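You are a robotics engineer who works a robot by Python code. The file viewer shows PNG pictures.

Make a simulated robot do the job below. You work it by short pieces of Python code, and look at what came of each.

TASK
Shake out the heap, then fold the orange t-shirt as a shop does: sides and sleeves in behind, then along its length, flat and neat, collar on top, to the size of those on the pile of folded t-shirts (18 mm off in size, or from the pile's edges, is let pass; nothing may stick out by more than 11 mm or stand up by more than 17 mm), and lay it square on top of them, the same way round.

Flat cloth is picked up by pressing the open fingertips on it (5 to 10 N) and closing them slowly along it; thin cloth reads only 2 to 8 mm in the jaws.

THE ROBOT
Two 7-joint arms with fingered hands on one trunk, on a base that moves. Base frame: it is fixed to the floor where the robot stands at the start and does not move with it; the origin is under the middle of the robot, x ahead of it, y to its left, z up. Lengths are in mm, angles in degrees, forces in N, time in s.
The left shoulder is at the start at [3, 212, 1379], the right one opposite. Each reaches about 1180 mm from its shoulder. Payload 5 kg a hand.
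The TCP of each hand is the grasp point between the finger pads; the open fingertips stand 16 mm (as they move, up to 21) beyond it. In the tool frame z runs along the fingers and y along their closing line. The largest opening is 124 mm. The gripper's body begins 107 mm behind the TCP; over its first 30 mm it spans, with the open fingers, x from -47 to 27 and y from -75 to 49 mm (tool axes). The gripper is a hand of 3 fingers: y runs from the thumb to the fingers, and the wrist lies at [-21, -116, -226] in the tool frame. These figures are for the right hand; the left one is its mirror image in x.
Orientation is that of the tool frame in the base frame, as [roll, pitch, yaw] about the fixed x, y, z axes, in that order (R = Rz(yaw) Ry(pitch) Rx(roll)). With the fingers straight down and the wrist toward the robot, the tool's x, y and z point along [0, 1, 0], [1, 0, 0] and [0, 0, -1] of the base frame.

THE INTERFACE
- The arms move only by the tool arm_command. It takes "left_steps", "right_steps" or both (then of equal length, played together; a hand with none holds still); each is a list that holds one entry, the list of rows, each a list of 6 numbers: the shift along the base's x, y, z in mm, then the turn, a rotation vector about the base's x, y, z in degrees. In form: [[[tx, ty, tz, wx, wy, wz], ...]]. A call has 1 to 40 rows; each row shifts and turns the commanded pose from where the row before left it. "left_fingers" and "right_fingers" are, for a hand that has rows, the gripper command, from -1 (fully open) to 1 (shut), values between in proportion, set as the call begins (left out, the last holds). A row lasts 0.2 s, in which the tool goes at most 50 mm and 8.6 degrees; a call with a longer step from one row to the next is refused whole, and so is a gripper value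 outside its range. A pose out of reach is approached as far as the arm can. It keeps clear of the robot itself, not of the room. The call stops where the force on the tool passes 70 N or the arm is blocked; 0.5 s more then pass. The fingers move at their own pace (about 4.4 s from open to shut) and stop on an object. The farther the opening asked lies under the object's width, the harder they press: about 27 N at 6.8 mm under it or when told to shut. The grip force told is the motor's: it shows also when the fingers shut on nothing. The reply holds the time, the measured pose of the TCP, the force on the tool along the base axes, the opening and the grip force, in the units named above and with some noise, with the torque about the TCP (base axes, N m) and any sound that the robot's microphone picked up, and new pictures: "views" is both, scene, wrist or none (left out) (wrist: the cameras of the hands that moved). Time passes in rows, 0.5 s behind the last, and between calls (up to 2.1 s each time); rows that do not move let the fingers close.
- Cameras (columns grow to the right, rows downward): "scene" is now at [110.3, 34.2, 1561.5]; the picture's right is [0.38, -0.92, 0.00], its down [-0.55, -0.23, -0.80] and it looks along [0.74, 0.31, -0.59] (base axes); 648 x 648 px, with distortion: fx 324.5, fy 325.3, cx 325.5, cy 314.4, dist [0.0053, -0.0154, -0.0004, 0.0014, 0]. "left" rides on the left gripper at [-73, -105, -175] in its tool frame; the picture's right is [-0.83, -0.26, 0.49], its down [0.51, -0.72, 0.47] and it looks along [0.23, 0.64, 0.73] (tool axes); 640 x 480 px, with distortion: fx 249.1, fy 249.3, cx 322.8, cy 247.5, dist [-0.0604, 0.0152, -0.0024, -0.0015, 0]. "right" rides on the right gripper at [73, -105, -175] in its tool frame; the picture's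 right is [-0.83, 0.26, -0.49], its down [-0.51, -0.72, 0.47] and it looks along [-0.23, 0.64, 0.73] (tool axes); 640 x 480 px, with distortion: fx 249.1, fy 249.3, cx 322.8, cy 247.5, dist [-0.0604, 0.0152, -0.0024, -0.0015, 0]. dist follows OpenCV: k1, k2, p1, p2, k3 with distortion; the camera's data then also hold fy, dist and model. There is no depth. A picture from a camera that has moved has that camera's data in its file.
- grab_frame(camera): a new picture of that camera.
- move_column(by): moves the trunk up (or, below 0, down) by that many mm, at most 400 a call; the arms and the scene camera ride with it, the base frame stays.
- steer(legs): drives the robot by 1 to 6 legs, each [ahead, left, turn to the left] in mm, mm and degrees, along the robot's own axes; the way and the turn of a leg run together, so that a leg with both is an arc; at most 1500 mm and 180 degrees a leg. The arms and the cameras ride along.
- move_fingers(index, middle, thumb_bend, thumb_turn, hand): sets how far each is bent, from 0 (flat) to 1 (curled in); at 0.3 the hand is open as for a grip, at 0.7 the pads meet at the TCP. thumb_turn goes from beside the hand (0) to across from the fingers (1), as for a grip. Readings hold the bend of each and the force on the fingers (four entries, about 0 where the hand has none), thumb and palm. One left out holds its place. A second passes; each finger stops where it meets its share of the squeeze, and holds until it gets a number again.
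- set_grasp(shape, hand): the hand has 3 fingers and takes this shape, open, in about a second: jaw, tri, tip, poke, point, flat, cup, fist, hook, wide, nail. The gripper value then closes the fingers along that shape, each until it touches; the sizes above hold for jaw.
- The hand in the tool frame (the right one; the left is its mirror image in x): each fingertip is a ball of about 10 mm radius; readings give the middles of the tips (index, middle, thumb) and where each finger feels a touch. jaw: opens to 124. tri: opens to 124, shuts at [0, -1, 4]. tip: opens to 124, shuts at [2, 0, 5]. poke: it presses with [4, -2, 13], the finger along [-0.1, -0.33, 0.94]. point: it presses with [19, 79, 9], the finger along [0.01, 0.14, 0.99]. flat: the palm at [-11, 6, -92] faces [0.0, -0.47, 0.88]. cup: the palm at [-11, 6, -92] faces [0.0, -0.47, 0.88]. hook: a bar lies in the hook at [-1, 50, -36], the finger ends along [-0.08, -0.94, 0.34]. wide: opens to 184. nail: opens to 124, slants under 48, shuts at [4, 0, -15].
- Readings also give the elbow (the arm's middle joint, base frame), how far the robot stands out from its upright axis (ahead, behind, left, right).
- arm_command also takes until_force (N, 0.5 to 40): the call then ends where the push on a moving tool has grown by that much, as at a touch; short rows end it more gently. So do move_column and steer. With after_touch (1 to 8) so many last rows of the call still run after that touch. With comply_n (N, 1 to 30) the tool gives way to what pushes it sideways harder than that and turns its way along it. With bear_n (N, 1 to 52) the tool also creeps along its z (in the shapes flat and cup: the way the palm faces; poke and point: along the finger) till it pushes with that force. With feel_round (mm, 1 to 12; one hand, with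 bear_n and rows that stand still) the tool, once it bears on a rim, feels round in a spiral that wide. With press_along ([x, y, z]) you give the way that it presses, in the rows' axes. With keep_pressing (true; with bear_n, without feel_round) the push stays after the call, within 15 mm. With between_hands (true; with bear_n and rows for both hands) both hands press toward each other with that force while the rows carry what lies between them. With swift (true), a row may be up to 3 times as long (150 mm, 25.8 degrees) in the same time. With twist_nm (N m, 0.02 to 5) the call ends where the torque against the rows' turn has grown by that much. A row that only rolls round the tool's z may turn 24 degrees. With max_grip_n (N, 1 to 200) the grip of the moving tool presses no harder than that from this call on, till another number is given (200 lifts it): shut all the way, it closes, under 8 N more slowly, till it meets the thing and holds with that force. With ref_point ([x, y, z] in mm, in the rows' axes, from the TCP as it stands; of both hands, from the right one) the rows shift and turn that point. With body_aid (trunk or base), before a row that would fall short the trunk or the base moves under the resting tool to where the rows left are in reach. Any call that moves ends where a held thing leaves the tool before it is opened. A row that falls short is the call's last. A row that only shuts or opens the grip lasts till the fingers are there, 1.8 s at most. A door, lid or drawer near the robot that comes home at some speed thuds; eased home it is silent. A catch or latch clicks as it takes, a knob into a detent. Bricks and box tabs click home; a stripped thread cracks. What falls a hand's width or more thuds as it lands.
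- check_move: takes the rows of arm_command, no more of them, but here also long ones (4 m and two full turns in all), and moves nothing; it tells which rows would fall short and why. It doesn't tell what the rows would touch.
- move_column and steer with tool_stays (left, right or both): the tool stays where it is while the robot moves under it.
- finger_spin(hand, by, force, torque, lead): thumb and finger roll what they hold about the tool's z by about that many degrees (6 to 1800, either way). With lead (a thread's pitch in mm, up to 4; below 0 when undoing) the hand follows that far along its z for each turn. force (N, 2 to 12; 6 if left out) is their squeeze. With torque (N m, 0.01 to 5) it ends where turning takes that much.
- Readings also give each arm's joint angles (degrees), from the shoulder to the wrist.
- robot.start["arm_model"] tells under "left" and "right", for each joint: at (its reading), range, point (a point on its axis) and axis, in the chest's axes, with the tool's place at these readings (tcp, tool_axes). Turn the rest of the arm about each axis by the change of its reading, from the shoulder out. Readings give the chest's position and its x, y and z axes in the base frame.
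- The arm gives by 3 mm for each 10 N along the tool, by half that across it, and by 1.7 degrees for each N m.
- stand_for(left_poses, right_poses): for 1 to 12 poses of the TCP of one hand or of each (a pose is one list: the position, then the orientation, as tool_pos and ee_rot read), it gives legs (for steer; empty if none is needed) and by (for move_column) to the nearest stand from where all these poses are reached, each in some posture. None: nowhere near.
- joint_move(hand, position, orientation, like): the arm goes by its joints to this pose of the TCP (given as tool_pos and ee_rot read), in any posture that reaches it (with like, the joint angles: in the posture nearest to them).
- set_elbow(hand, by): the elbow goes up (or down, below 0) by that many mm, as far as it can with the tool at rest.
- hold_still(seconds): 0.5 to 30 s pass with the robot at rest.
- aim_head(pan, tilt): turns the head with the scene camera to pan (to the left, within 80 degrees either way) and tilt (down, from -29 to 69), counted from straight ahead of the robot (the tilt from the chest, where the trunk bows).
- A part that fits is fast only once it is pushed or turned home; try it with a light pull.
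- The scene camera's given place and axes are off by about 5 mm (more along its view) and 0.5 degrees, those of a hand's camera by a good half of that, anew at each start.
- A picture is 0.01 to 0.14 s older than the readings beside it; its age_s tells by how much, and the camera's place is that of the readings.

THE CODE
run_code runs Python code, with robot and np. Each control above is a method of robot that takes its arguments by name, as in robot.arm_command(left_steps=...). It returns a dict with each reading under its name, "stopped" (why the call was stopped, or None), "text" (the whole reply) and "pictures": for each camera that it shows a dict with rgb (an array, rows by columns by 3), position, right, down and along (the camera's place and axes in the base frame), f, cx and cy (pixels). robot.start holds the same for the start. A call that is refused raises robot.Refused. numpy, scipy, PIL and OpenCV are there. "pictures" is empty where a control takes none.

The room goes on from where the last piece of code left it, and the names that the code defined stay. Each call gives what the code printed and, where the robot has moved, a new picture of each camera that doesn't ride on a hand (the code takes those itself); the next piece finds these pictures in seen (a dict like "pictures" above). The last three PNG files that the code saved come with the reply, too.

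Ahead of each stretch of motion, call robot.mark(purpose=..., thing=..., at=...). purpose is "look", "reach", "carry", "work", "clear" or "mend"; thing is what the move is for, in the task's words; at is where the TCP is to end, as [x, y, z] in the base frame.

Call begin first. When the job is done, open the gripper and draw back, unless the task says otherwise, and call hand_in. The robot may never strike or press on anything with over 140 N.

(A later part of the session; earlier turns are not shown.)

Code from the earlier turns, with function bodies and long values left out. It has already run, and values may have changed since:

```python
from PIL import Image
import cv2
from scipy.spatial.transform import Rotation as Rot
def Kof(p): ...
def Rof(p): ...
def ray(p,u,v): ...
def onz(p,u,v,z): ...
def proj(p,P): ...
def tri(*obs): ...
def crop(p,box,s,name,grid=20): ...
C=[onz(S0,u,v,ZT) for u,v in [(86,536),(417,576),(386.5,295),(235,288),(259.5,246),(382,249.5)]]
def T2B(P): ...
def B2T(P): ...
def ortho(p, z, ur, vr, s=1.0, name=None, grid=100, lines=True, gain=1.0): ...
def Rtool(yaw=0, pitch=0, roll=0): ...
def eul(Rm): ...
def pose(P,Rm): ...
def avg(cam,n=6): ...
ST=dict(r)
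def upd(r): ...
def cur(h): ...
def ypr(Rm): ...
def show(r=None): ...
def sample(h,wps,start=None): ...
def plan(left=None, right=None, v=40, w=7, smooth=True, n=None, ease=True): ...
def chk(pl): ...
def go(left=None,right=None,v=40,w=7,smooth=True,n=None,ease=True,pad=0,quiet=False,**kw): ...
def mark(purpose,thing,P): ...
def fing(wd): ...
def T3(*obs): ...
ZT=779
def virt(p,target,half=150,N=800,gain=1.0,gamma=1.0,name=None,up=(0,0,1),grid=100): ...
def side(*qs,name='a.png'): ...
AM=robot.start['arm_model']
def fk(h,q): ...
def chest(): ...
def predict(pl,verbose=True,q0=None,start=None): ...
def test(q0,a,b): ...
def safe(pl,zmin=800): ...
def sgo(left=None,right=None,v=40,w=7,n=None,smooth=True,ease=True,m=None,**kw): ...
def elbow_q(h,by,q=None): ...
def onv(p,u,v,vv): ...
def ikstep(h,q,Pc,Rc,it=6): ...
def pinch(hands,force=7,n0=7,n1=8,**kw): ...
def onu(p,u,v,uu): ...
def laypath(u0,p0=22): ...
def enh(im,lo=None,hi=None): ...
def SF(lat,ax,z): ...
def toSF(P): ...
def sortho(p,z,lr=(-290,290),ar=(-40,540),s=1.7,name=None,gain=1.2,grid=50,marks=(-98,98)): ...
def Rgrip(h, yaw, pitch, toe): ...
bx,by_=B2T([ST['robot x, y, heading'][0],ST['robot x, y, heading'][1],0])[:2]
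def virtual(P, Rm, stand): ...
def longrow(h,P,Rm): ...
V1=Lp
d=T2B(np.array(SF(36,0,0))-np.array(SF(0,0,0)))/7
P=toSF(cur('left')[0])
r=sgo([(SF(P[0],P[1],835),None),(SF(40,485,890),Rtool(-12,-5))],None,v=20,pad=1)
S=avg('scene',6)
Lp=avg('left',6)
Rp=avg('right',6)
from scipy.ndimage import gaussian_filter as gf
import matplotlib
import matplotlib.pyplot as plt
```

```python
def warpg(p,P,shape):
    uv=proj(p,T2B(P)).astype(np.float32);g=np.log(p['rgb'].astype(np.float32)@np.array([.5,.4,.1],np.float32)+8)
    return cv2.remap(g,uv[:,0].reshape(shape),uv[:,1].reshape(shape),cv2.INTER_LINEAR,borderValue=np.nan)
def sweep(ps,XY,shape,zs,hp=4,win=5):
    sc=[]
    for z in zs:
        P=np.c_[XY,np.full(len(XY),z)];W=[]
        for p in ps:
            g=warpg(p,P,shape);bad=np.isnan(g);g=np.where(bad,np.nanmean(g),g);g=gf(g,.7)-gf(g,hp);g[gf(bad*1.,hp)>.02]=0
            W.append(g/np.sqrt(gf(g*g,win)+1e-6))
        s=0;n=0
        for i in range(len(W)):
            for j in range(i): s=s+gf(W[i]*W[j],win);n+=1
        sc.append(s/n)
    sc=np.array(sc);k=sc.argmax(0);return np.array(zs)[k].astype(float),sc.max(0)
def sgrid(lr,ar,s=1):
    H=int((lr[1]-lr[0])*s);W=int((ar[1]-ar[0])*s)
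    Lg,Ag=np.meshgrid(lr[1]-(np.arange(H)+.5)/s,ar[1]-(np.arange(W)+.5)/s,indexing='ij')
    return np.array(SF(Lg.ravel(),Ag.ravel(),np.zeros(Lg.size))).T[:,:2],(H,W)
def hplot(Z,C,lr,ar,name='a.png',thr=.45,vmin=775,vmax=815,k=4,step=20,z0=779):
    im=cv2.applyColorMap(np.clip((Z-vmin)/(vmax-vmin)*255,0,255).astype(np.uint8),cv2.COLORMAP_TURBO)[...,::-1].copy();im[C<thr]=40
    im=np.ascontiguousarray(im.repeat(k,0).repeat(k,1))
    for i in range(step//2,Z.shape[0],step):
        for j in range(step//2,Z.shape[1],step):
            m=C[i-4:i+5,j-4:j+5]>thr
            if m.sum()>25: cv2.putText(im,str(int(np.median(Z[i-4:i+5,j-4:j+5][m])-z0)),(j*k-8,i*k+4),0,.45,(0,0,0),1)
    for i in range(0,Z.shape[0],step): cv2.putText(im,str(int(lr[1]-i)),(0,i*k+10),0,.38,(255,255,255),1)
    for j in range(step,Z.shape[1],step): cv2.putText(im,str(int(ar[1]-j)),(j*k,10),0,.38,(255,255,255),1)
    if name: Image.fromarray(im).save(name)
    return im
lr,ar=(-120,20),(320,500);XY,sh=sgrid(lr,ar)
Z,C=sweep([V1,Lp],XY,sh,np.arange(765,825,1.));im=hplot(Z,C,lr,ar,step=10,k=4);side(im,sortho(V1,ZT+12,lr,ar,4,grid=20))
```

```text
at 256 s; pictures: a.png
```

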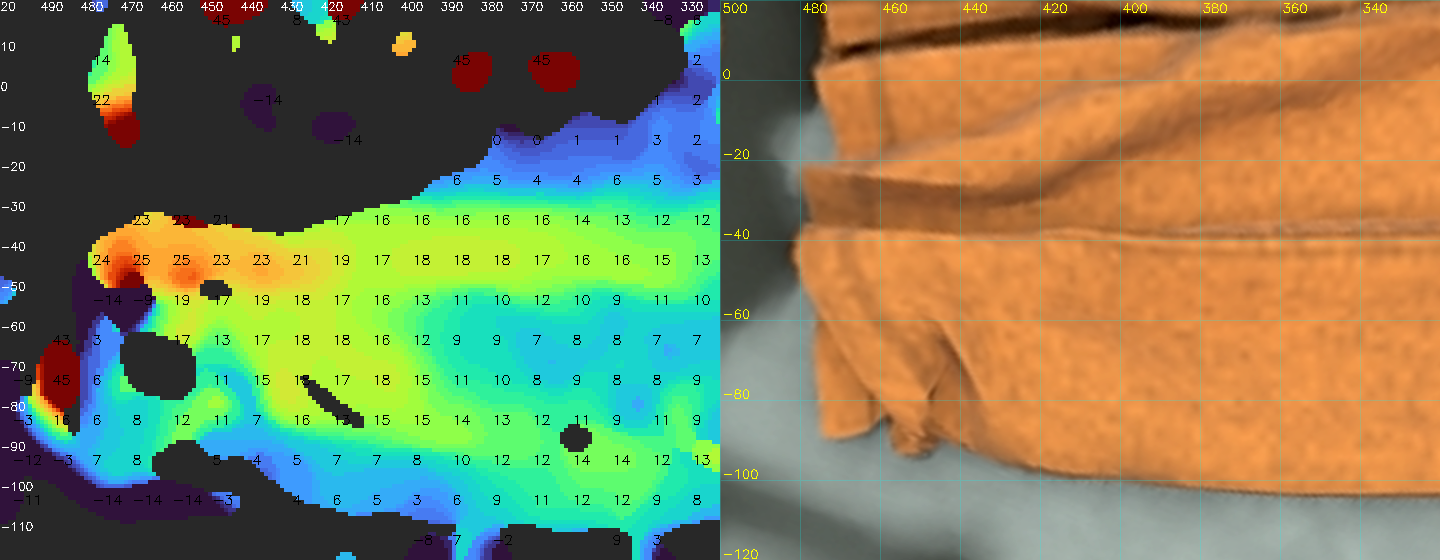

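```python
YL,YR=-96,84
latL,latR=58,-60
preL=[(SF(latL,470,880),Rtool(-55,0)),(SF(latL,462,850),Rtool(YL,0))]
preR=[(SF(-110,200,930),Rtool(60,0)),(SF(latR,462,850),Rtool(YR,0))]
arc=[(462,797,0),(447,797,0),(420,840,.1),(340,915,.3),(245,965,.5),(150,915,.75),(70,848,.95),(35,814,1)]
fL=[(SF(latL,a,z),Rtool(YL,-30*t)) for a,z,t in arc];fR=[(SF(latR,a,z),Rtool(YR,40*t)) for a,z,t in arc]
predict(plan(preL,preR));print(robot.check_move(**plan(preL,preR))['text'][:500])
pl=plan(preL+fL,preR+fR,v=48,w=8.3);print(len(pl['left_steps'][0]));predict(pl)
if len(pl['left_steps'][0])<=40: print(robot.check_move(**pl)['text'][:900])
```

```text
left pred vmax 506 zmin 974 err 0.0 elbow [ 425.  297. 1154.] q [  59.   31.  -23.   32.   71.  -97. -111.]
right pred vmax 267 zmin 919 err 24.5 elbow [ 455. -143. 1192.] q [ 70. -23. -89.  32.  89. -44. -36.]
every row is in reach
left fingertips at the last pose, as now bent (base frame): [[671.0, 528.0, 846.0], [695.0, 533.0, 846.0], [674.0, 556.0, 848.0]]
right fingertips at the last pose, as now bent (base frame): [[548.0, 544.0, 850.0], [572.0, 550.0, 850.0], [567.0, 493.0, 851.0]]
31
left pred vmax 506 zmin 964 err 1720.1 elbow [-349. -143. 1277.] q [ -66.  -23. -147.    2. -164. -115.  172.]
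right pred vmax 276 zmin 853 err 98.6 elbow [ 302. -588. 1025.] q [ 37.  32. -57.  83. 126. -42. -93.]
right hand would fall short: row 15, 16 (row 15: joint 2 at its end (1 is at the shoulder); short by 5.0 mm and 0.0 degrees; another posture of the arm reaches the last pose; with body_aid the robot looks for a place from which the rows are in reach)
left fingertips at the last pose, as now bent (base frame): [[752.0, 113.0, 804.0], [776.0, 118.0, 804.0], [756.0, 137.0, 820.0]]
right fingertips at the last pose, as now bent (base frame): [[631.0, 122.0, 832.0], [654.0, 127.0, 833.0], [648.0, 83.0, 798.0]]
at 256 s; pictures: scene
```

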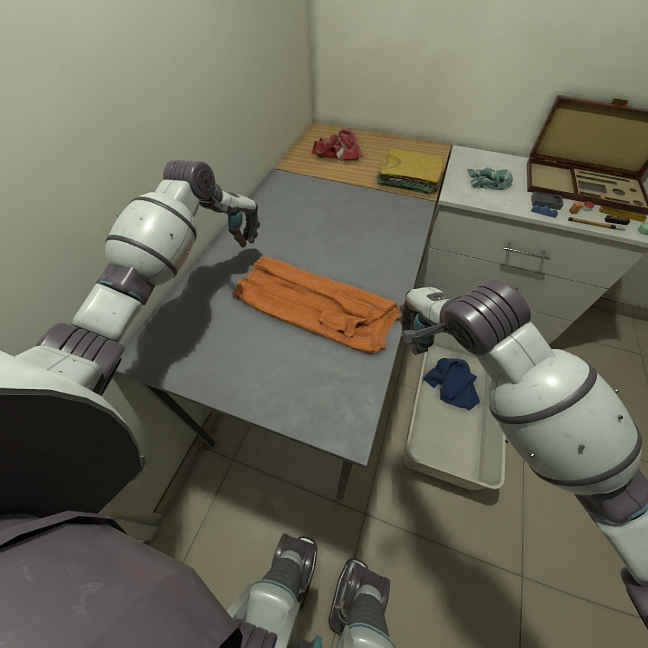

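```python
def ikstep(h,q,Pc,Rc,it=6):
    q=np.array(q,float);rng=np.array(AM[h]['range']);soft=np.array([15,12,15,8,15,15,15.])
    for _ in range(it+5):
        p,Rm,pts,axs=fk(h,q)
        e=np.r_[(Pc-p)/300,Rot.from_matrix(Rc@Rm.T).as_rotvec()]
        J=np.vstack([np.cross(axs,p-pts).T/300,axs.T])
        dq=np.degrees(J.T@np.linalg.solve(J@J.T+1e-3*np.eye(6),e));q=q+dq*min(1,10/max(1e-6,np.abs(dq).max()))
        g=np.maximum(rng[:,0]+soft-q,0)-np.maximum(q-rng[:,1]+soft,0)
        if np.any(g) and _<it+1:
            nv=np.linalg.svd(J)[2][-1];m=g!=0
            q=q+nv*np.clip(nv@g/(nv[m]@nv[m]+.05),-3,3)
        q=np.clip(q,rng[:,0],rng[:,1])
    p,Rm,pts,axs=fk(h,q)
    return q,np.linalg.norm(Pc-p),pts
class shifted:
    def __init__(s,d): s.d=T2B(np.array(d,float))
    def __enter__(s):
        s.old={k:ST[k] for k in ('chest position','left_tool_pos','right_tool_pos')}
        for k in s.old: ST[k]=list(np.array(ST[k])+s.d)
    def __exit__(s,*a): ST.update(s.old)
for dv in (50,75):
  for pl_ in (-30,-15):
    with shifted([5,dv,0]):
        print(dv,pl_);fL=[(SF(latL,a,z),Rtool(YL,pl_*t)) for a,z,t in arc]
        predict(plan(preL,preR));predict(plan(preL+fL[:2],preR+fR[:2]));predict(plan(preL+fL,preR+fR))
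```

```text
50 -30
left pred vmax 520 zmin 973 err 0.0 elbow [ 407.  348. 1122.] q [  54.   31.  -23.   44.   73.  -97. -103.]
right pred vmax 281 zmin 922 err 0.0 elbow [ 463. -154. 1142.] q [ 64. -15. -76.  48.  70. -51. -30.]
left pred vmax 520 zmin 958 err 0.0 elbow [ 413.  327. 1113.] q [  53.   29.  -24.   38.   72.  -93. -107.]
right pred vmax 281 zmin 922 err 0.0 elbow [ 470. -158. 1152.] q [ 66. -15. -90.  44.  83. -42. -33.]
left pred vmax 520 zmin 962 err 0.0 elbow [ 433.  155. 1060.] q [ 52.   9. -51.  68.  44. -90. -55.]
right pred vmax 281 zmin 853 err 0.0 elbow [ 288. -565. 1031.] q [ 34.  35. -54.  84. 128. -45. -94.]
50 -15
left pred vmax 520 zmin 973 err 0.0 elbow [ 407.  348. 1122.] q [  54.   31.  -23.   44.   73.  -97. -103.]
right pred vmax 281 zmin 922 err 0.0 elbow [ 463. -154. 1142.] q [ 64. -15. -76.  48.  70. -51. -30.]
left pred vmax 520 zmin 958 err 0.0 elbow [ 413.  327. 1113.] q [  53.   29.  -24.   38.   72.  -93. -107.]
right pred vmax 281 zmin 922 err 0.0 elbow [ 470. -158. 1152.] q [ 66. -15. -90.  44.  83. -42. -33.]
left pred vmax 520 zmin 950 err 0.0 elbow [ 409.  174. 1038.] q [ 47.  10. -41.  70.  52. -87. -62.]
right pred vmax 281 zmin 853 err 0.0 elbow [ 288. -565. 1031.] q [ 34.  35. -54.  84. 128. -45. -94.]
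75 -30
left pred vmax 543 zmin 973 err 0.0 elbow [ 402.  368. 1113.] q [  52.   31.  -23.   47.   74.  -96. -100.]
right pred vmax 281 zmin 924 err 0.0 elbow [ 455. -153. 1116.] q [ 60. -12. -70.  53.  63. -55. -30.]
left pred vmax 543 zmin 953 err 0.0 elbow [ 407.  348. 1103.] q [  52.   28.  -24.   42.   73.  -92. -104.]
right pred vmax 281 zmin 924 err 0.0 elbow [ 466. -163. 1128.] q [ 63. -11. -83.  50.  75. -45. -31.]
left pred vmax 543 zmin 957 err 0.0 elbow [ 437.  160. 1063.] q [ 52.   6. -51.  66.  43. -90. -54.]
right pred vmax 281 zmin 853 err 0.0 elbow [ 271. -543. 1023.] q [ 31.  35. -49.  84. 125. -49. -93.]
75 -15
left pred vmax 543 zmin 973 err 0.0 elbow [ 402.  368. 1113.] q [  52.   31.  -23.   47.   74.  -96. -100.]
right pred vmax 281 zmin 924 err 0.0 elbow [ 455. -153. 1116.] q [ 60. -12. -70.  53.  63. -55. -30.]
left pred vmax 543 zmin 953 err 0.0 elbow [ 407.  348. 1103.] q [  52.   28.  -24.   42.   73.  -92. -104.]
right pred vmax 281 zmin 924 err 0.0 elbow [ 466. -163. 1128.] q [ 63. -11. -83.  50.  75. -45. -31.]
left pred vmax 543 zmin 950 err 0.0 elbow [ 413.  182. 1040.] q [ 48.   8. -42.  69.  51. -86. -61.]
right pred vmax 281 zmin 853 err 0.0 elbow [ 271. -543. 1023.] q [ 31.  35. -49.  84. 125. -49. -93.]
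at 256 s; pictures: none, as the robot has not moved
```

```python
off=np.array([0,50,0.])
lw=[(np.array(SF(latL,470,885))-off,Rtool(-55,0)),(np.array(SF(latL,464,862))-off,Rtool(YL,0))]
rw=[(np.array(SF(-110,200,935))-off,Rtool(60,0)),(np.array(SF(latR,455,866))-off,Rtool(YR,0))]
r=sgo(lw,rw,v=40,w=7.5,left_fingers=fing(29),right_fingers=fing(29),m=('reach','hem of the orange t-shirt',SF(latL,462,797)))
if r:
    r=robot.steer(legs=[[0,50,0]]);show(r)
    S=avg('scene',4);Lp=avg('left',6);Rp=avg('right',6)
    side(sortho(Lp,ZT+8,(-130,120),(330,520),3.2,grid=20,gain=1.15),sortho(Rp,ZT+8,(-130,120),(330,520),3.2,grid=20,gain=1.5))
    Image.fromarray(np.hstack([Lp['rgb'],Rp['rgb']])).save('b.png')
```

```text
left pred vmax 470 zmin 973 err 0.0 elbow [ 407.  298. 1129.] q [  55.   31.  -23.   43.   73.  -97. -103.]
right pred vmax 224 zmin 922 err 0.0 elbow [ 464. -214. 1146.] q [ 64. -14. -76.  51.  69. -52. -29.]
stopped: None
left P [805.9 273.  862.4] ypr [-96.2  -0.9   0.5] F [ 0.2 -0.2  0.1] w 29.4 g 0.1 elbow [ 403.  299. 1127.] q [  54.   32.  -23.   45.   73.  -97. -103.]
right P [688.8 276.4 870.7] ypr [83.8  0.1 -0.2] F [0.2 0.4 0.3] w 27.4 g 0.0 elbow [ 471. -218. 1156.] q [ 66. -13. -79.  51.  72. -51. -27.]
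t 259.6 base [  74. -149.] 0.0 out [810.0, 260.0, 620.0, 290.0] chest [  53. -151. 1382.]
stopped: None
left P [805.9 323.4 862.6] ypr [-96.2  -0.9   0.6] F [ 0.3 -0.3  0.5] w 29.4 g 0.0 elbow [ 404.  349. 1127.] q [  54.   32.  -23.   45.   73.  -97. -103.]
right P [688.5 326.7 870.2] ypr [83.8  0.1 -0.2] F [ 0.  -0.3 -0.1] w 27.4 g 0.0 elbow [ 471. -167. 1155.] q [ 66. -13. -79.  51.  72. -51. -27.]
t 261.3 base [ 71. -98.] 0.0 out [810.0, 260.0, 620.0, 290.0] chest [  53. -101. 1382.]
at 261 s; pictures: scene, a.png, b.png
```

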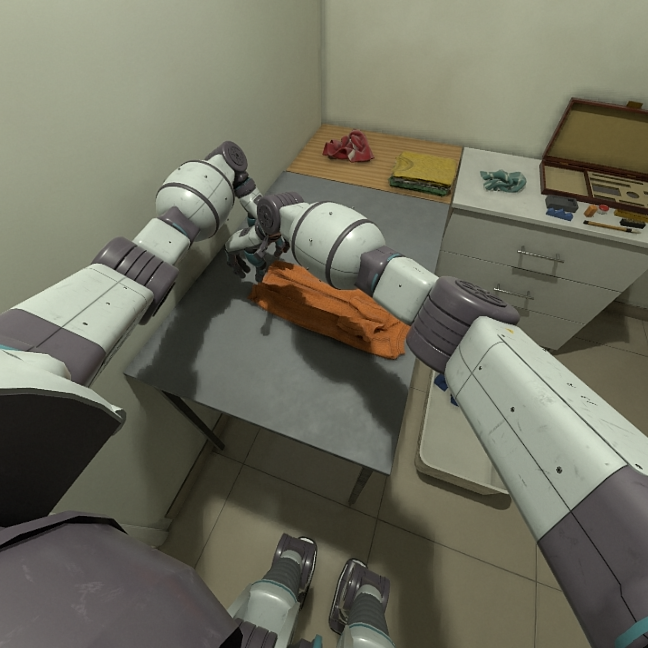

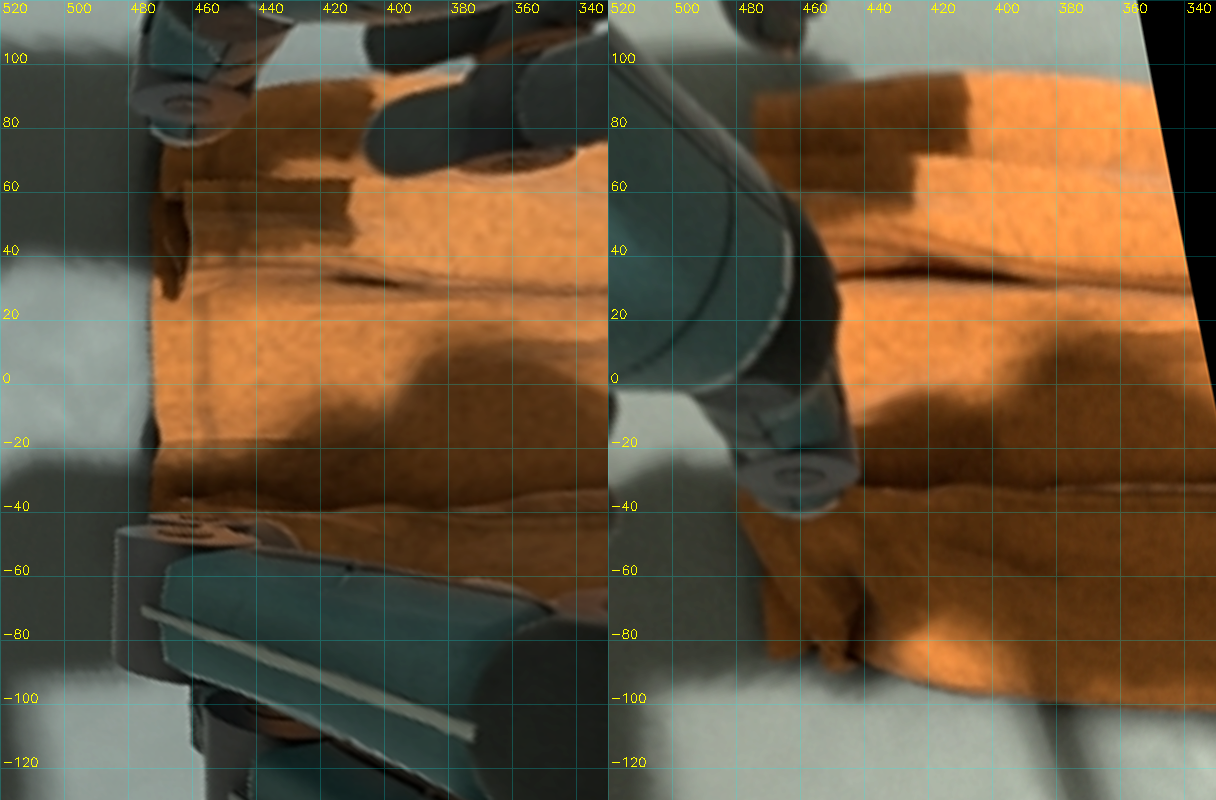

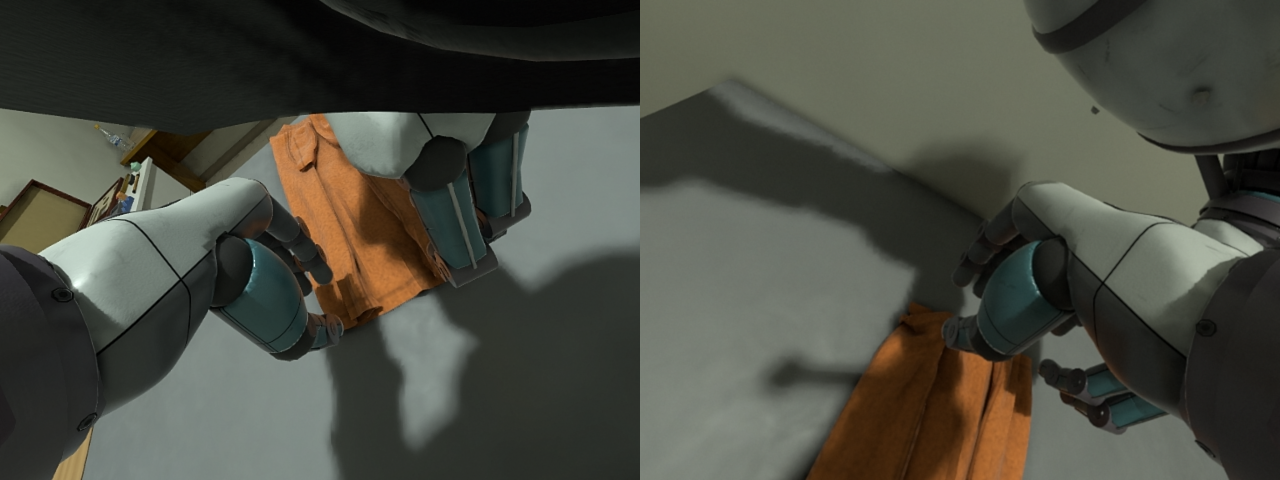

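```python
lw=[(SF(latL,458,812),Rtool(YL,3))];rw=[(SF(latR,458,816),Rtool(YR,-4))]
WALL=535
r=sgo(lw,rw,v=20,quiet=True)
WALL=520
if r:
    z={h+'_steps':[[[0]*6]*8] for h in ('left','right')}
    r=robot.arm_command(**z,bear_n=7);show(r)
    d=T2B(np.array(SF(0,-16,0))-np.array(SF(0,0,0)))/6;rows=[[d[0],d[1],0,0,0,0]]*6+[[0]*6]*2
    r=robot.arm_command(left_steps=[rows],right_steps=[rows],left_fingers=1,right_fingers=1,bear_n=7);show(r)
    print(toSF(cur('left')[0]),toSF(cur('right')[0]),ST['left_fingertips'],ST['right_fingertips'])
    lw=[(SF(latL+1,432,822),Rtool(YL,0)),(SF(latL+2,408,852),Rtool(YL,-3))];rw=[(SF(latR-1,432,822),Rtool(YR,0)),(SF(latR-3,408,852),Rtool(YR,5))]
    r=sgo(lw,rw,v=14,m=('work','fold the orange t-shirt along its length',SF(latL,35,814)))
    S=avg('scene',3);Lp=avg('left',4);Rp=avg('right',4)
    side(crop(Lp,(260,130,520,390),3,'a.png'),crop(Rp,(140,210,400,470),3,'a.png'))
```

```text
left pred vmax 506 zmin 970 err 0.0 elbow [ 425.  323. 1134.] q [  57.   28.  -23.   31.   73.  -95. -111.]
right pred vmax 293 zmin 989 err 0.0 elbow [ 463. -127. 1173.] q [ 68. -19. -90.  39.  83. -46. -32.]
stopped: None
left P [808.2 316.  797.9] ypr [-96.1   2.9   0.5] F [ 0.3 -0.1  1.7] w 29.6 g 0.0 elbow [ 434.  315. 1139.] q [  58.   27.  -23.   27.   72.  -93. -114.]
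right P [690.1 327.8 800.4] ypr [83.9 -4.1 -0.4] F [0.  0.1 0.8] w 27.4 g 0.0 elbow [ 448. -118. 1154.] q [ 65. -20. -83.  36.  76. -48. -35.]
t 264.9 base [ 71. -98.] 0.0 out [820.0, 260.0, 620.0, 300.0] chest [  52. -101. 1382.]
stopped: None
left P [805.5 299.7 798.3] ypr [-96.1   2.9   0.5] F [ 0.2 -0.2  5.5] w 0.0 g 13.9 elbow [ 424.  316. 1125.] q [  56.   27.  -22.   32.   73.  -93. -111.]
right P [686.8 313.5 798.5] ypr [83.8 -3.9 -0.4] F [-1.3  1.6  5.7] w 0.0 g 13.9 elbow [ 454. -140. 1147.] q [ 64. -17. -84.  41.  75. -48. -33.]
t 267.0 base [ 71. -98.] 0.0 out [820.0, 260.0, 610.0, 290.0] chest [  51. -101. 1382.]
[ 60.  440.7] [-59.5 442.2] [[-9.1, 5.8, 6.0], [15.0, 5.1, 4.2], [-0.3, -13.8, 4.4]] [[8.5, 5.9, 5.9], [-15.2, 7.2, 5.1], [-0.4, -13.4, 4.2]]
left pred vmax 486 zmin 962 err 0.0 elbow [ 393.  334. 1103.] q [ 51.  30. -23.  52.  71. -95. -96.]
right pred vmax 273 zmin 975 err 0.0 elbow [ 488. -243. 1154.] q [ 68.  -4. -87.  61.  80. -41. -26.]
stopped: None
left P [802.2 267.7 849.9] ypr [-96.1  -2.6  -0.3] F [ 0.4 -0.  -0.2] w 0.0 g 13.9 elbow [ 395.  333. 1102.] q [ 51.  29. -23.  52.  71. -96. -96.]
right P [681.4 278.4 849.9] ypr [84.1  5.   0. ] F [-0.1  0.6  0. ] w 0.0 g 13.7 elbow [ 484. -243. 1143.] q [ 66.  -4. -85.  62.  77. -43. -27.]
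t 268.9 base [ 71. -98.] 0.0 out [810.0, 260.0, 570.0, 280.0] chest [  53. -100. 1382.]
at 269 s; pictures: scene, a.png
```

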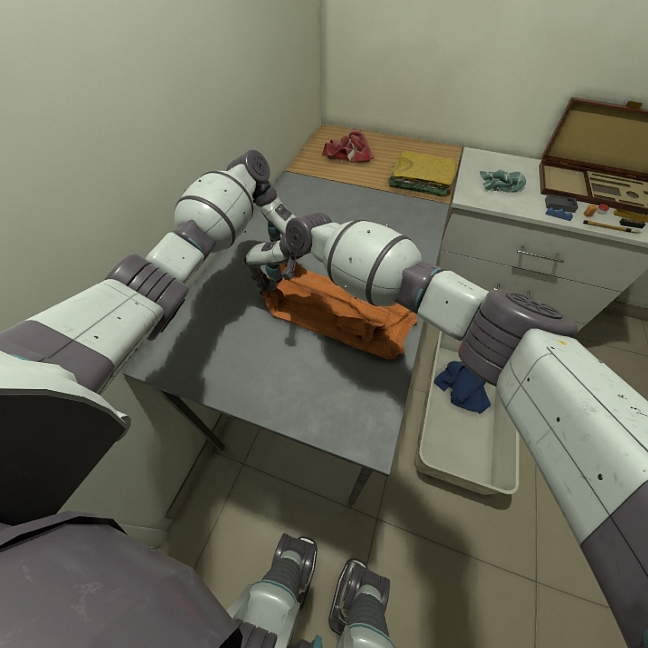

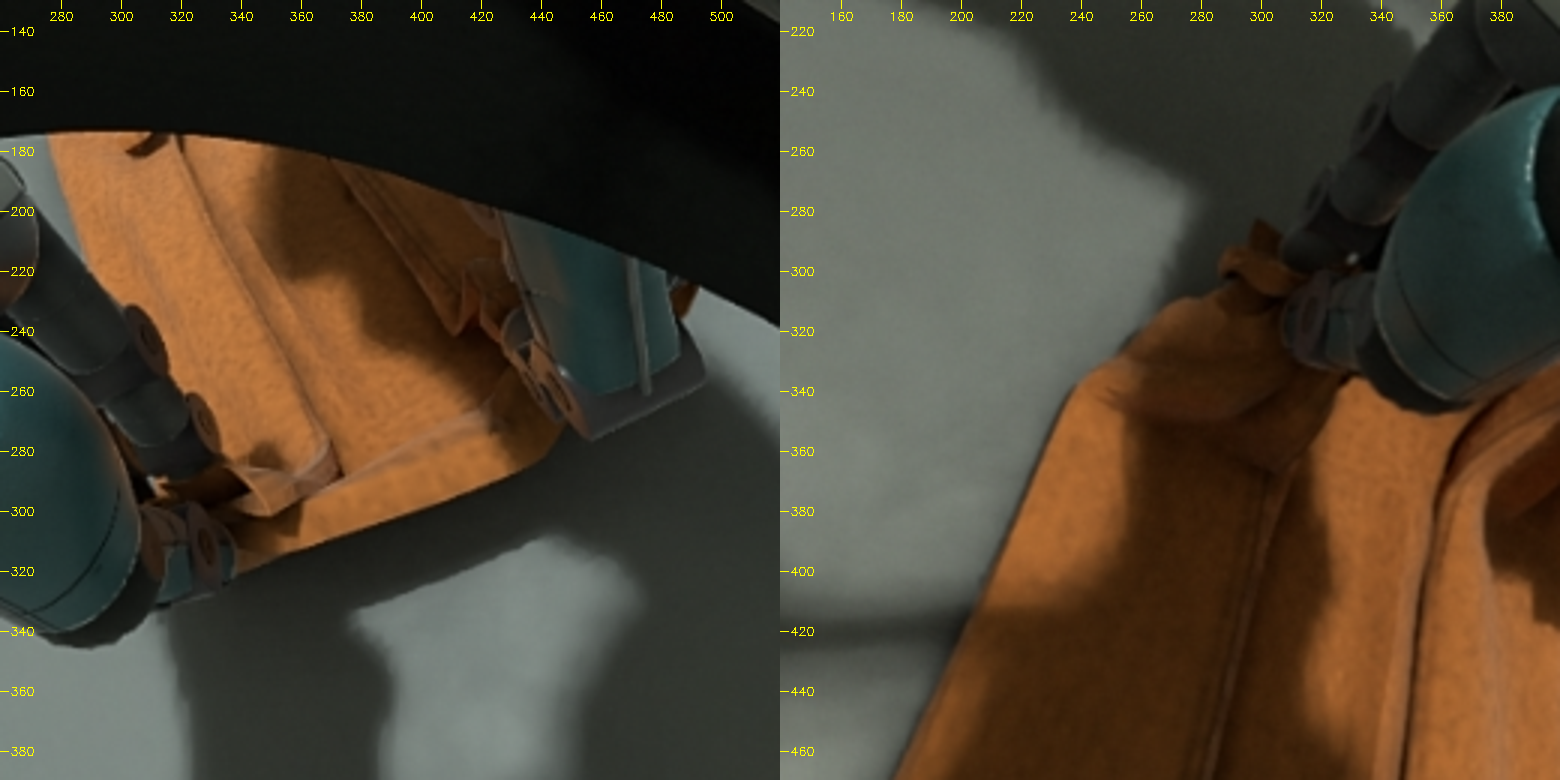

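```python
S=avg('scene',8);Lp=avg('left',8);Rp=avg('right',8)
VL=virt(Lp,SF(0,420,815),110,gain=1.5,gamma=.7);VR=virt(Rp,SF(-30,410,815),110,gain=2,gamma=.65);side(VL,VR)
virt(S,SF(-20,380,815),140,gain=1.6,gamma=.7,name='b.png')
```

```text
at 269 s; pictures: a.png, b.png
```

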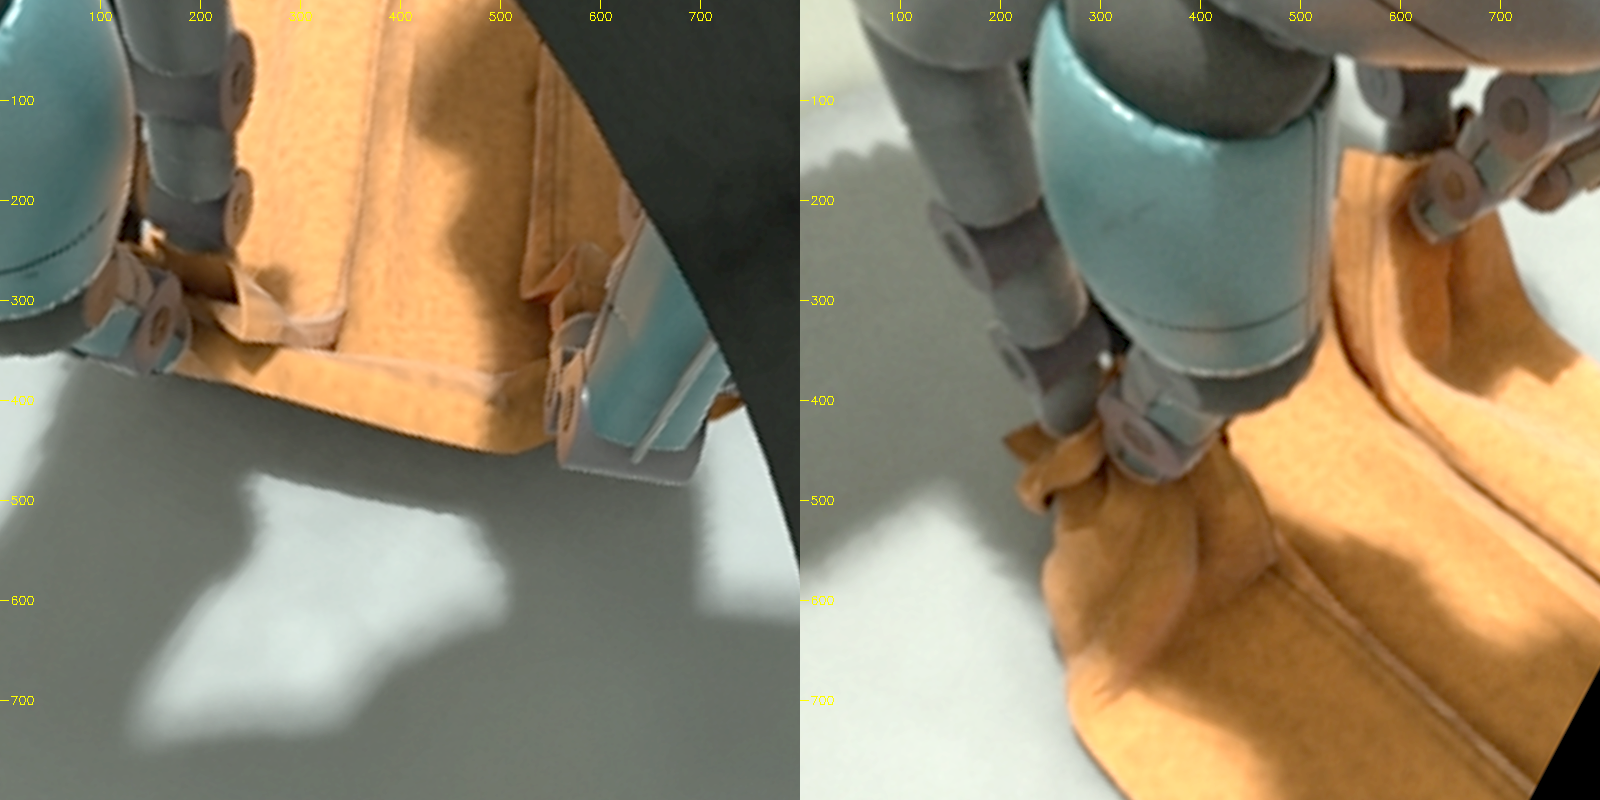

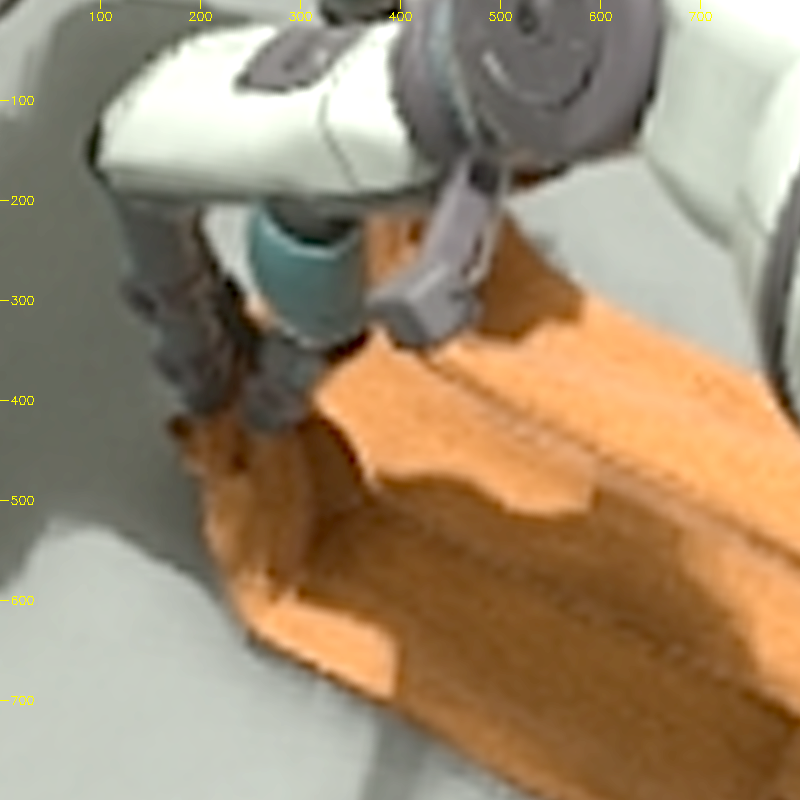

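```python
arc=[(340,918,.3),(245,962,.5),(150,915,.75),(80,852,.95),(48,822,1)]
fL=[(SF(latL+2-4*t,a,z),Rtool(YL,-22*t)) for a,z,t in arc];fR=[(SF(latR-3-6*t,a,z),Rtool(YR,28*t)) for a,z,t in arc]
r=sgo(fL,fR,v=22,w=5,pad=1)
S=avg('scene',6);Lp=avg('left',4);Rp=avg('right',6)
side(sortho(S,ZT+12,(-140,130),(-30,300),2.4,grid=20),sortho(Rp,ZT+12,(-140,130),(-30,300),2.4,grid=20,gain=1.5))
Image.fromarray(np.hstack([Lp['rgb'],Rp['rgb']])).save('b.png')
print(toSF(cur('left')[0]),toSF(cur('right')[0]))
```

```text
left pred vmax 451 zmin 963 err 0.0 elbow [ 416.  174. 1050.] q [ 49.  11. -44.  70.  48. -89. -59.]
right pred vmax 201 zmin 906 err 0.0 elbow [ 321. -581. 1070.] q [ 43.  38. -64.  90. 113. -38. -75.]
stopped: None
left P [761.2 -90.4 821.6] ypr [-95.3 -22.1   0.5] F [0.2 0.4 0.7] w 0.0 g 13.8 elbow [ 412.  170. 1045.] q [ 48.  10. -43.  70.  46. -90. -59.]
right P [637.3 -78.2 821. ] ypr [84.1 27.7 -0.1] F [0.2 0.4 0.6] w 0.0 g 14.1 elbow [ 321. -580. 1071.] q [ 43.  38. -64.  90. 112. -38. -74.]
t 273.8 base [ 71. -98.] 0.0 out [760.0, 260.0, 370.0, 570.0] chest [  53. -100. 1383.]
[56.1 48.1] [-68.5  47.5]
at 274 s; pictures: scene, a.png, b.png
```

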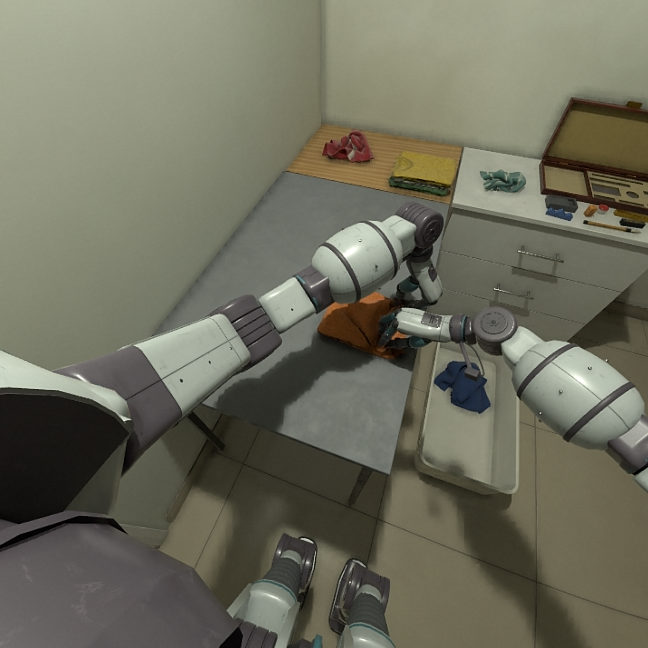

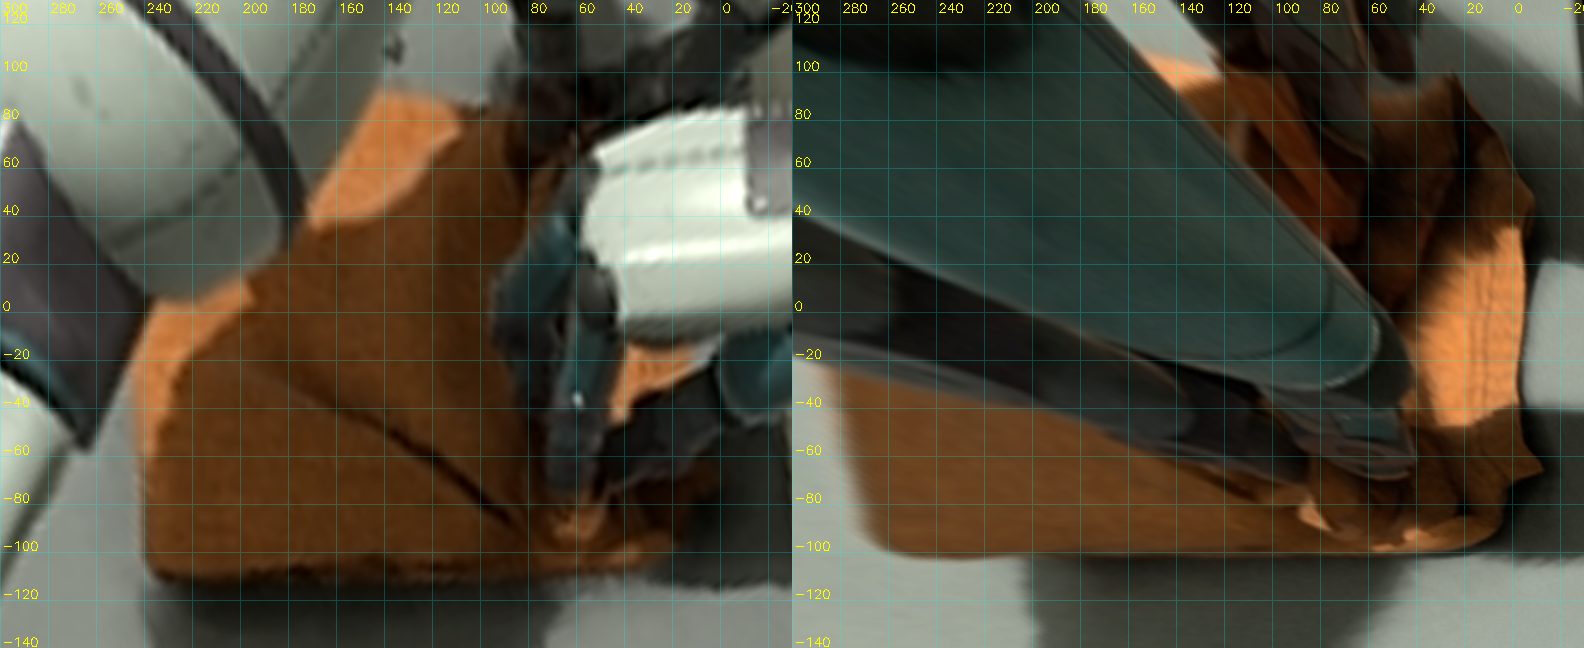

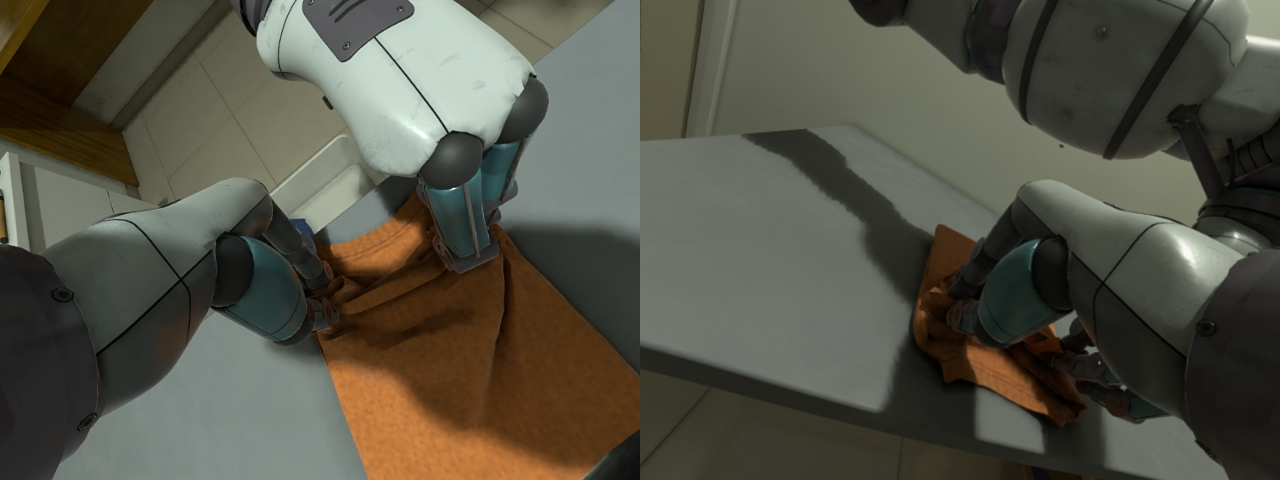

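```python
Lp=avg('left',8);Rp=avg('right',8)
a=crop(Lp,(290,170,560,440),3,'a.png');b=crop(Rp,(250,210,460,440),4,'a.png')[:810]
g=lambda im,k:(np.clip(im/255.*k,0,1)**.7*255).astype(np.uint8)
side(g(a,1.5),g(b,2))
```

```text
at 274 s; pictures: a.png
```

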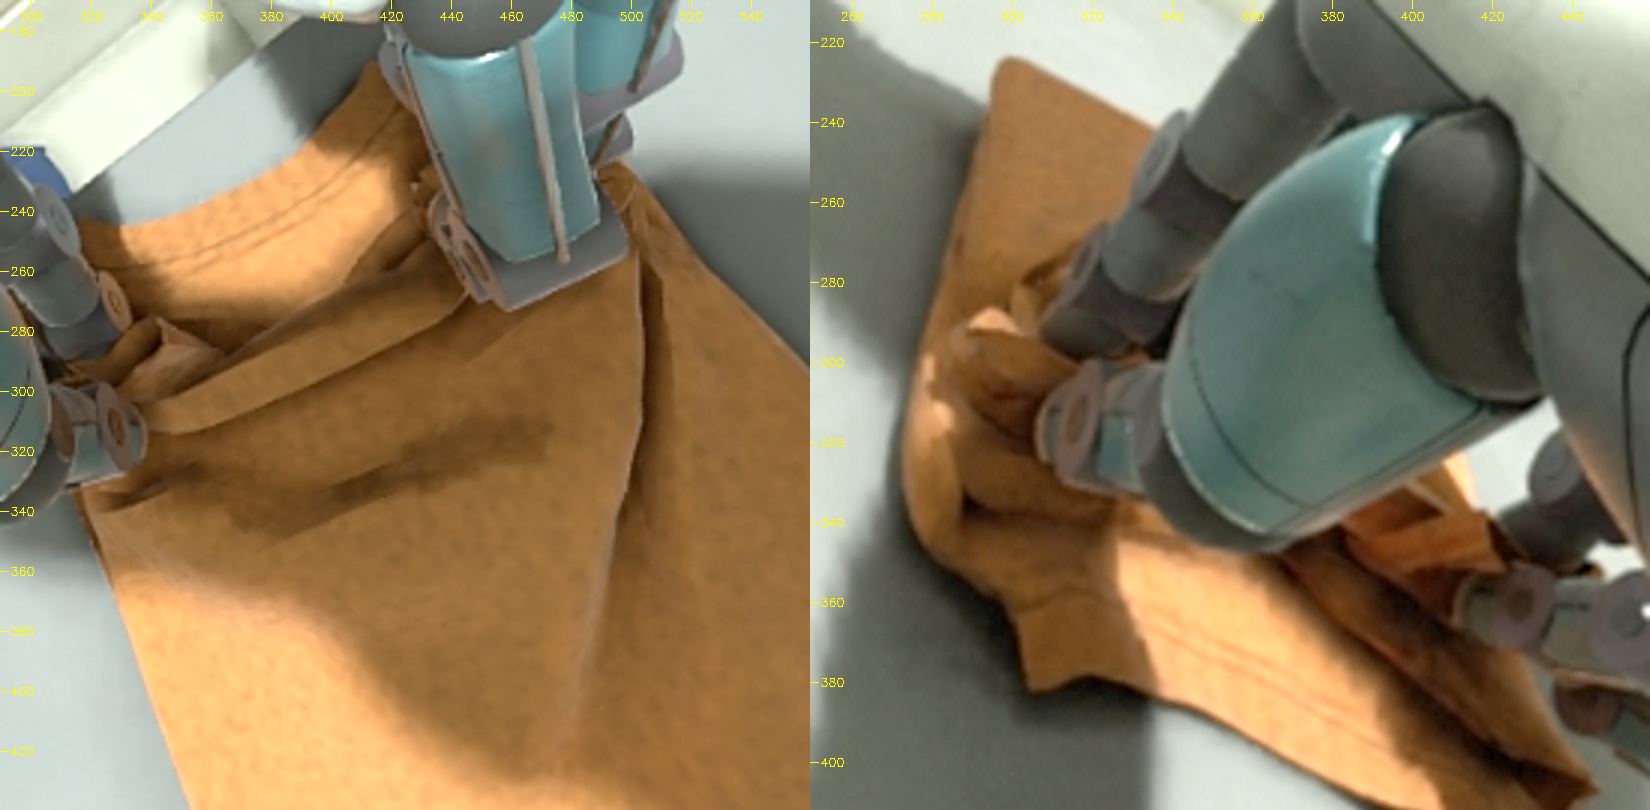

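```python
r=sgo([(SF(56,43,818),None)],[(SF(-69,43,818),None)],n=2,quiet=True)
mark('clear','hem of the orange t-shirt',SF(120,20,940))
d=T2B(np.array(SF(0,-1,0))-np.array(SF(0,0,0)))
rows=[[d[0]*k,d[1]*k,0,0,0,0] for k in (1,2,3,3,4,5,6,6,6)]
r=robot.arm_command(left_steps=[rows],right_steps=[rows],left_fingers=fing(28),right_fingers=fing(28));upd(r)
lw=[(SF(58,0,860),Rtool(YL,-18)),(SF(95,170,935),Rtool(-70,-5)),(SF(60,330,960),Rtool(-45,0))]
rw=[(SF(-69,-2,860),Rtool(YR,26)),(SF(-80,-50,900),Rtool(70,18)),(SF(-80,-70,930),Rtool(60,10))]
r=sgo(lw,rw,v=35,w=6,pad=1)
S=avg('scene',8);Lp=avg('left',6);Rp=avg('right',6)
side(*[sortho(p,ZT+14,(-140,130),(-30,280),1.7,grid=20,gain=g) for p,g in ((S,1.2),(Lp,1.1),(Rp,1.4))])
Image.fromarray(np.hstack([Lp['rgb'],Rp['rgb']])).save('b.png')
```

```text
left pred vmax 248 zmin 958 err 0.0 elbow [ 411.  167. 1045.] q [ 48.  10. -43.  70.  46. -89. -59.]
right pred vmax -224 zmin 904 err 0.0 elbow [ 319. -582. 1070.] q [ 43.  38. -64.  90. 113. -39. -75.]
left pred vmax 417 zmin 957 err 0.0 elbow [ 314.  337. 1032.] q [ 36.  29. -10.  89.  54. -83. -32.]
right pred vmax -264 zmin 923 err 0.0 elbow [ 295. -691. 1188.] q [ 53.  56. -70. 117.  65. -38.  -4.]
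stopped: None
left P [793.5 189.4 960.1] ypr [-45.2   0.2  -0.2] F [ 0.7 -0.2  0.2] w 29.3 g 0.0 elbow [ 312.  361. 1047.] q [ 37.  33. -15.  90.  58. -80. -30.]
right P [ 613.4 -194.2  930. ] ypr [60.2 10.5 -0.2] F [ 0.2  0.4 -0.1] w 28.5 g 0.1 elbow [ 295. -693. 1192.] q [ 54.  57. -72. 117.  65. -37.  -4.]
t 281.4 base [ 71. -98.] 0.0 out [790.0, 260.0, 550.0, 680.0] chest [  53. -100. 1382.]
at 281 s; pictures: scene, a.png, b.png
```

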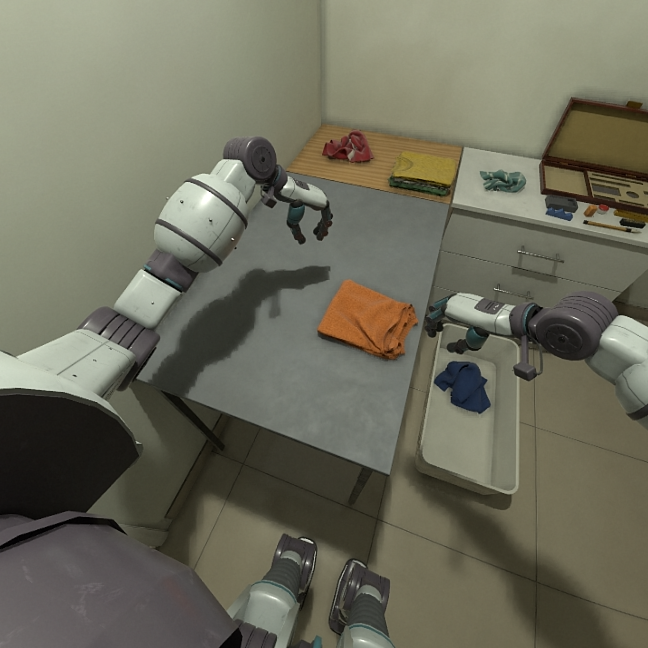

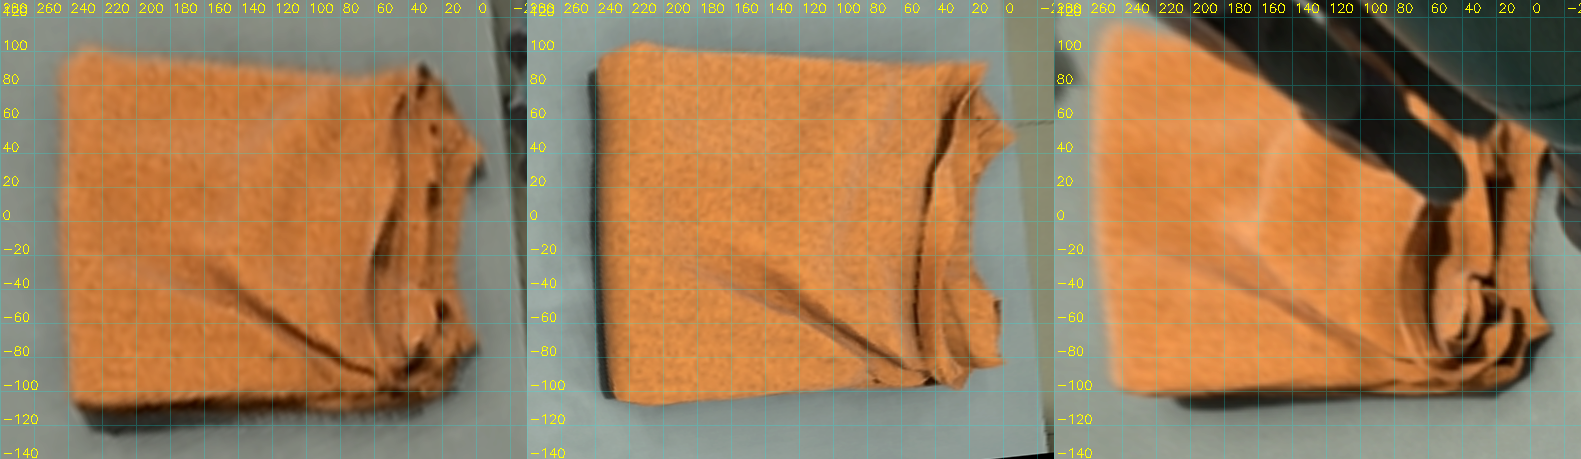

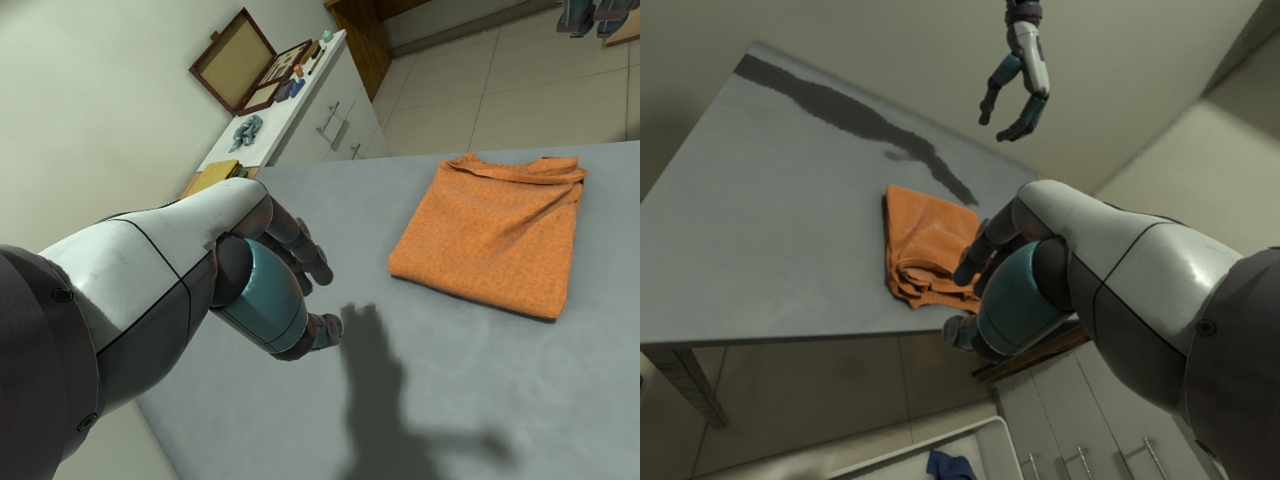

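```python
Lp=avg('left',10);Rp=avg('right',10);S=avg('scene',10)
VL=virt(Lp,SF(-10,45,800),125,gain=1.1,gamma=.85);VR=virt(Rp,SF(-25,45,800),95,gain=1.7,gamma=.75);side(VL,VR)
# refine the scene and right cameras against the left one is not needed for a first look
lr,ar=(-120,120),(-10,260);XY,sh=sgrid(lr,ar)
Z,C=sweep([Lp,Rp],XY,sh,np.arange(770,840,1.),hp=5,win=6);hplot(Z,C,lr,ar,name='b.png',thr=.3,vmin=780,vmax=830,k=3)
```

```text
at 281 s; pictures: a.png, b.png
```

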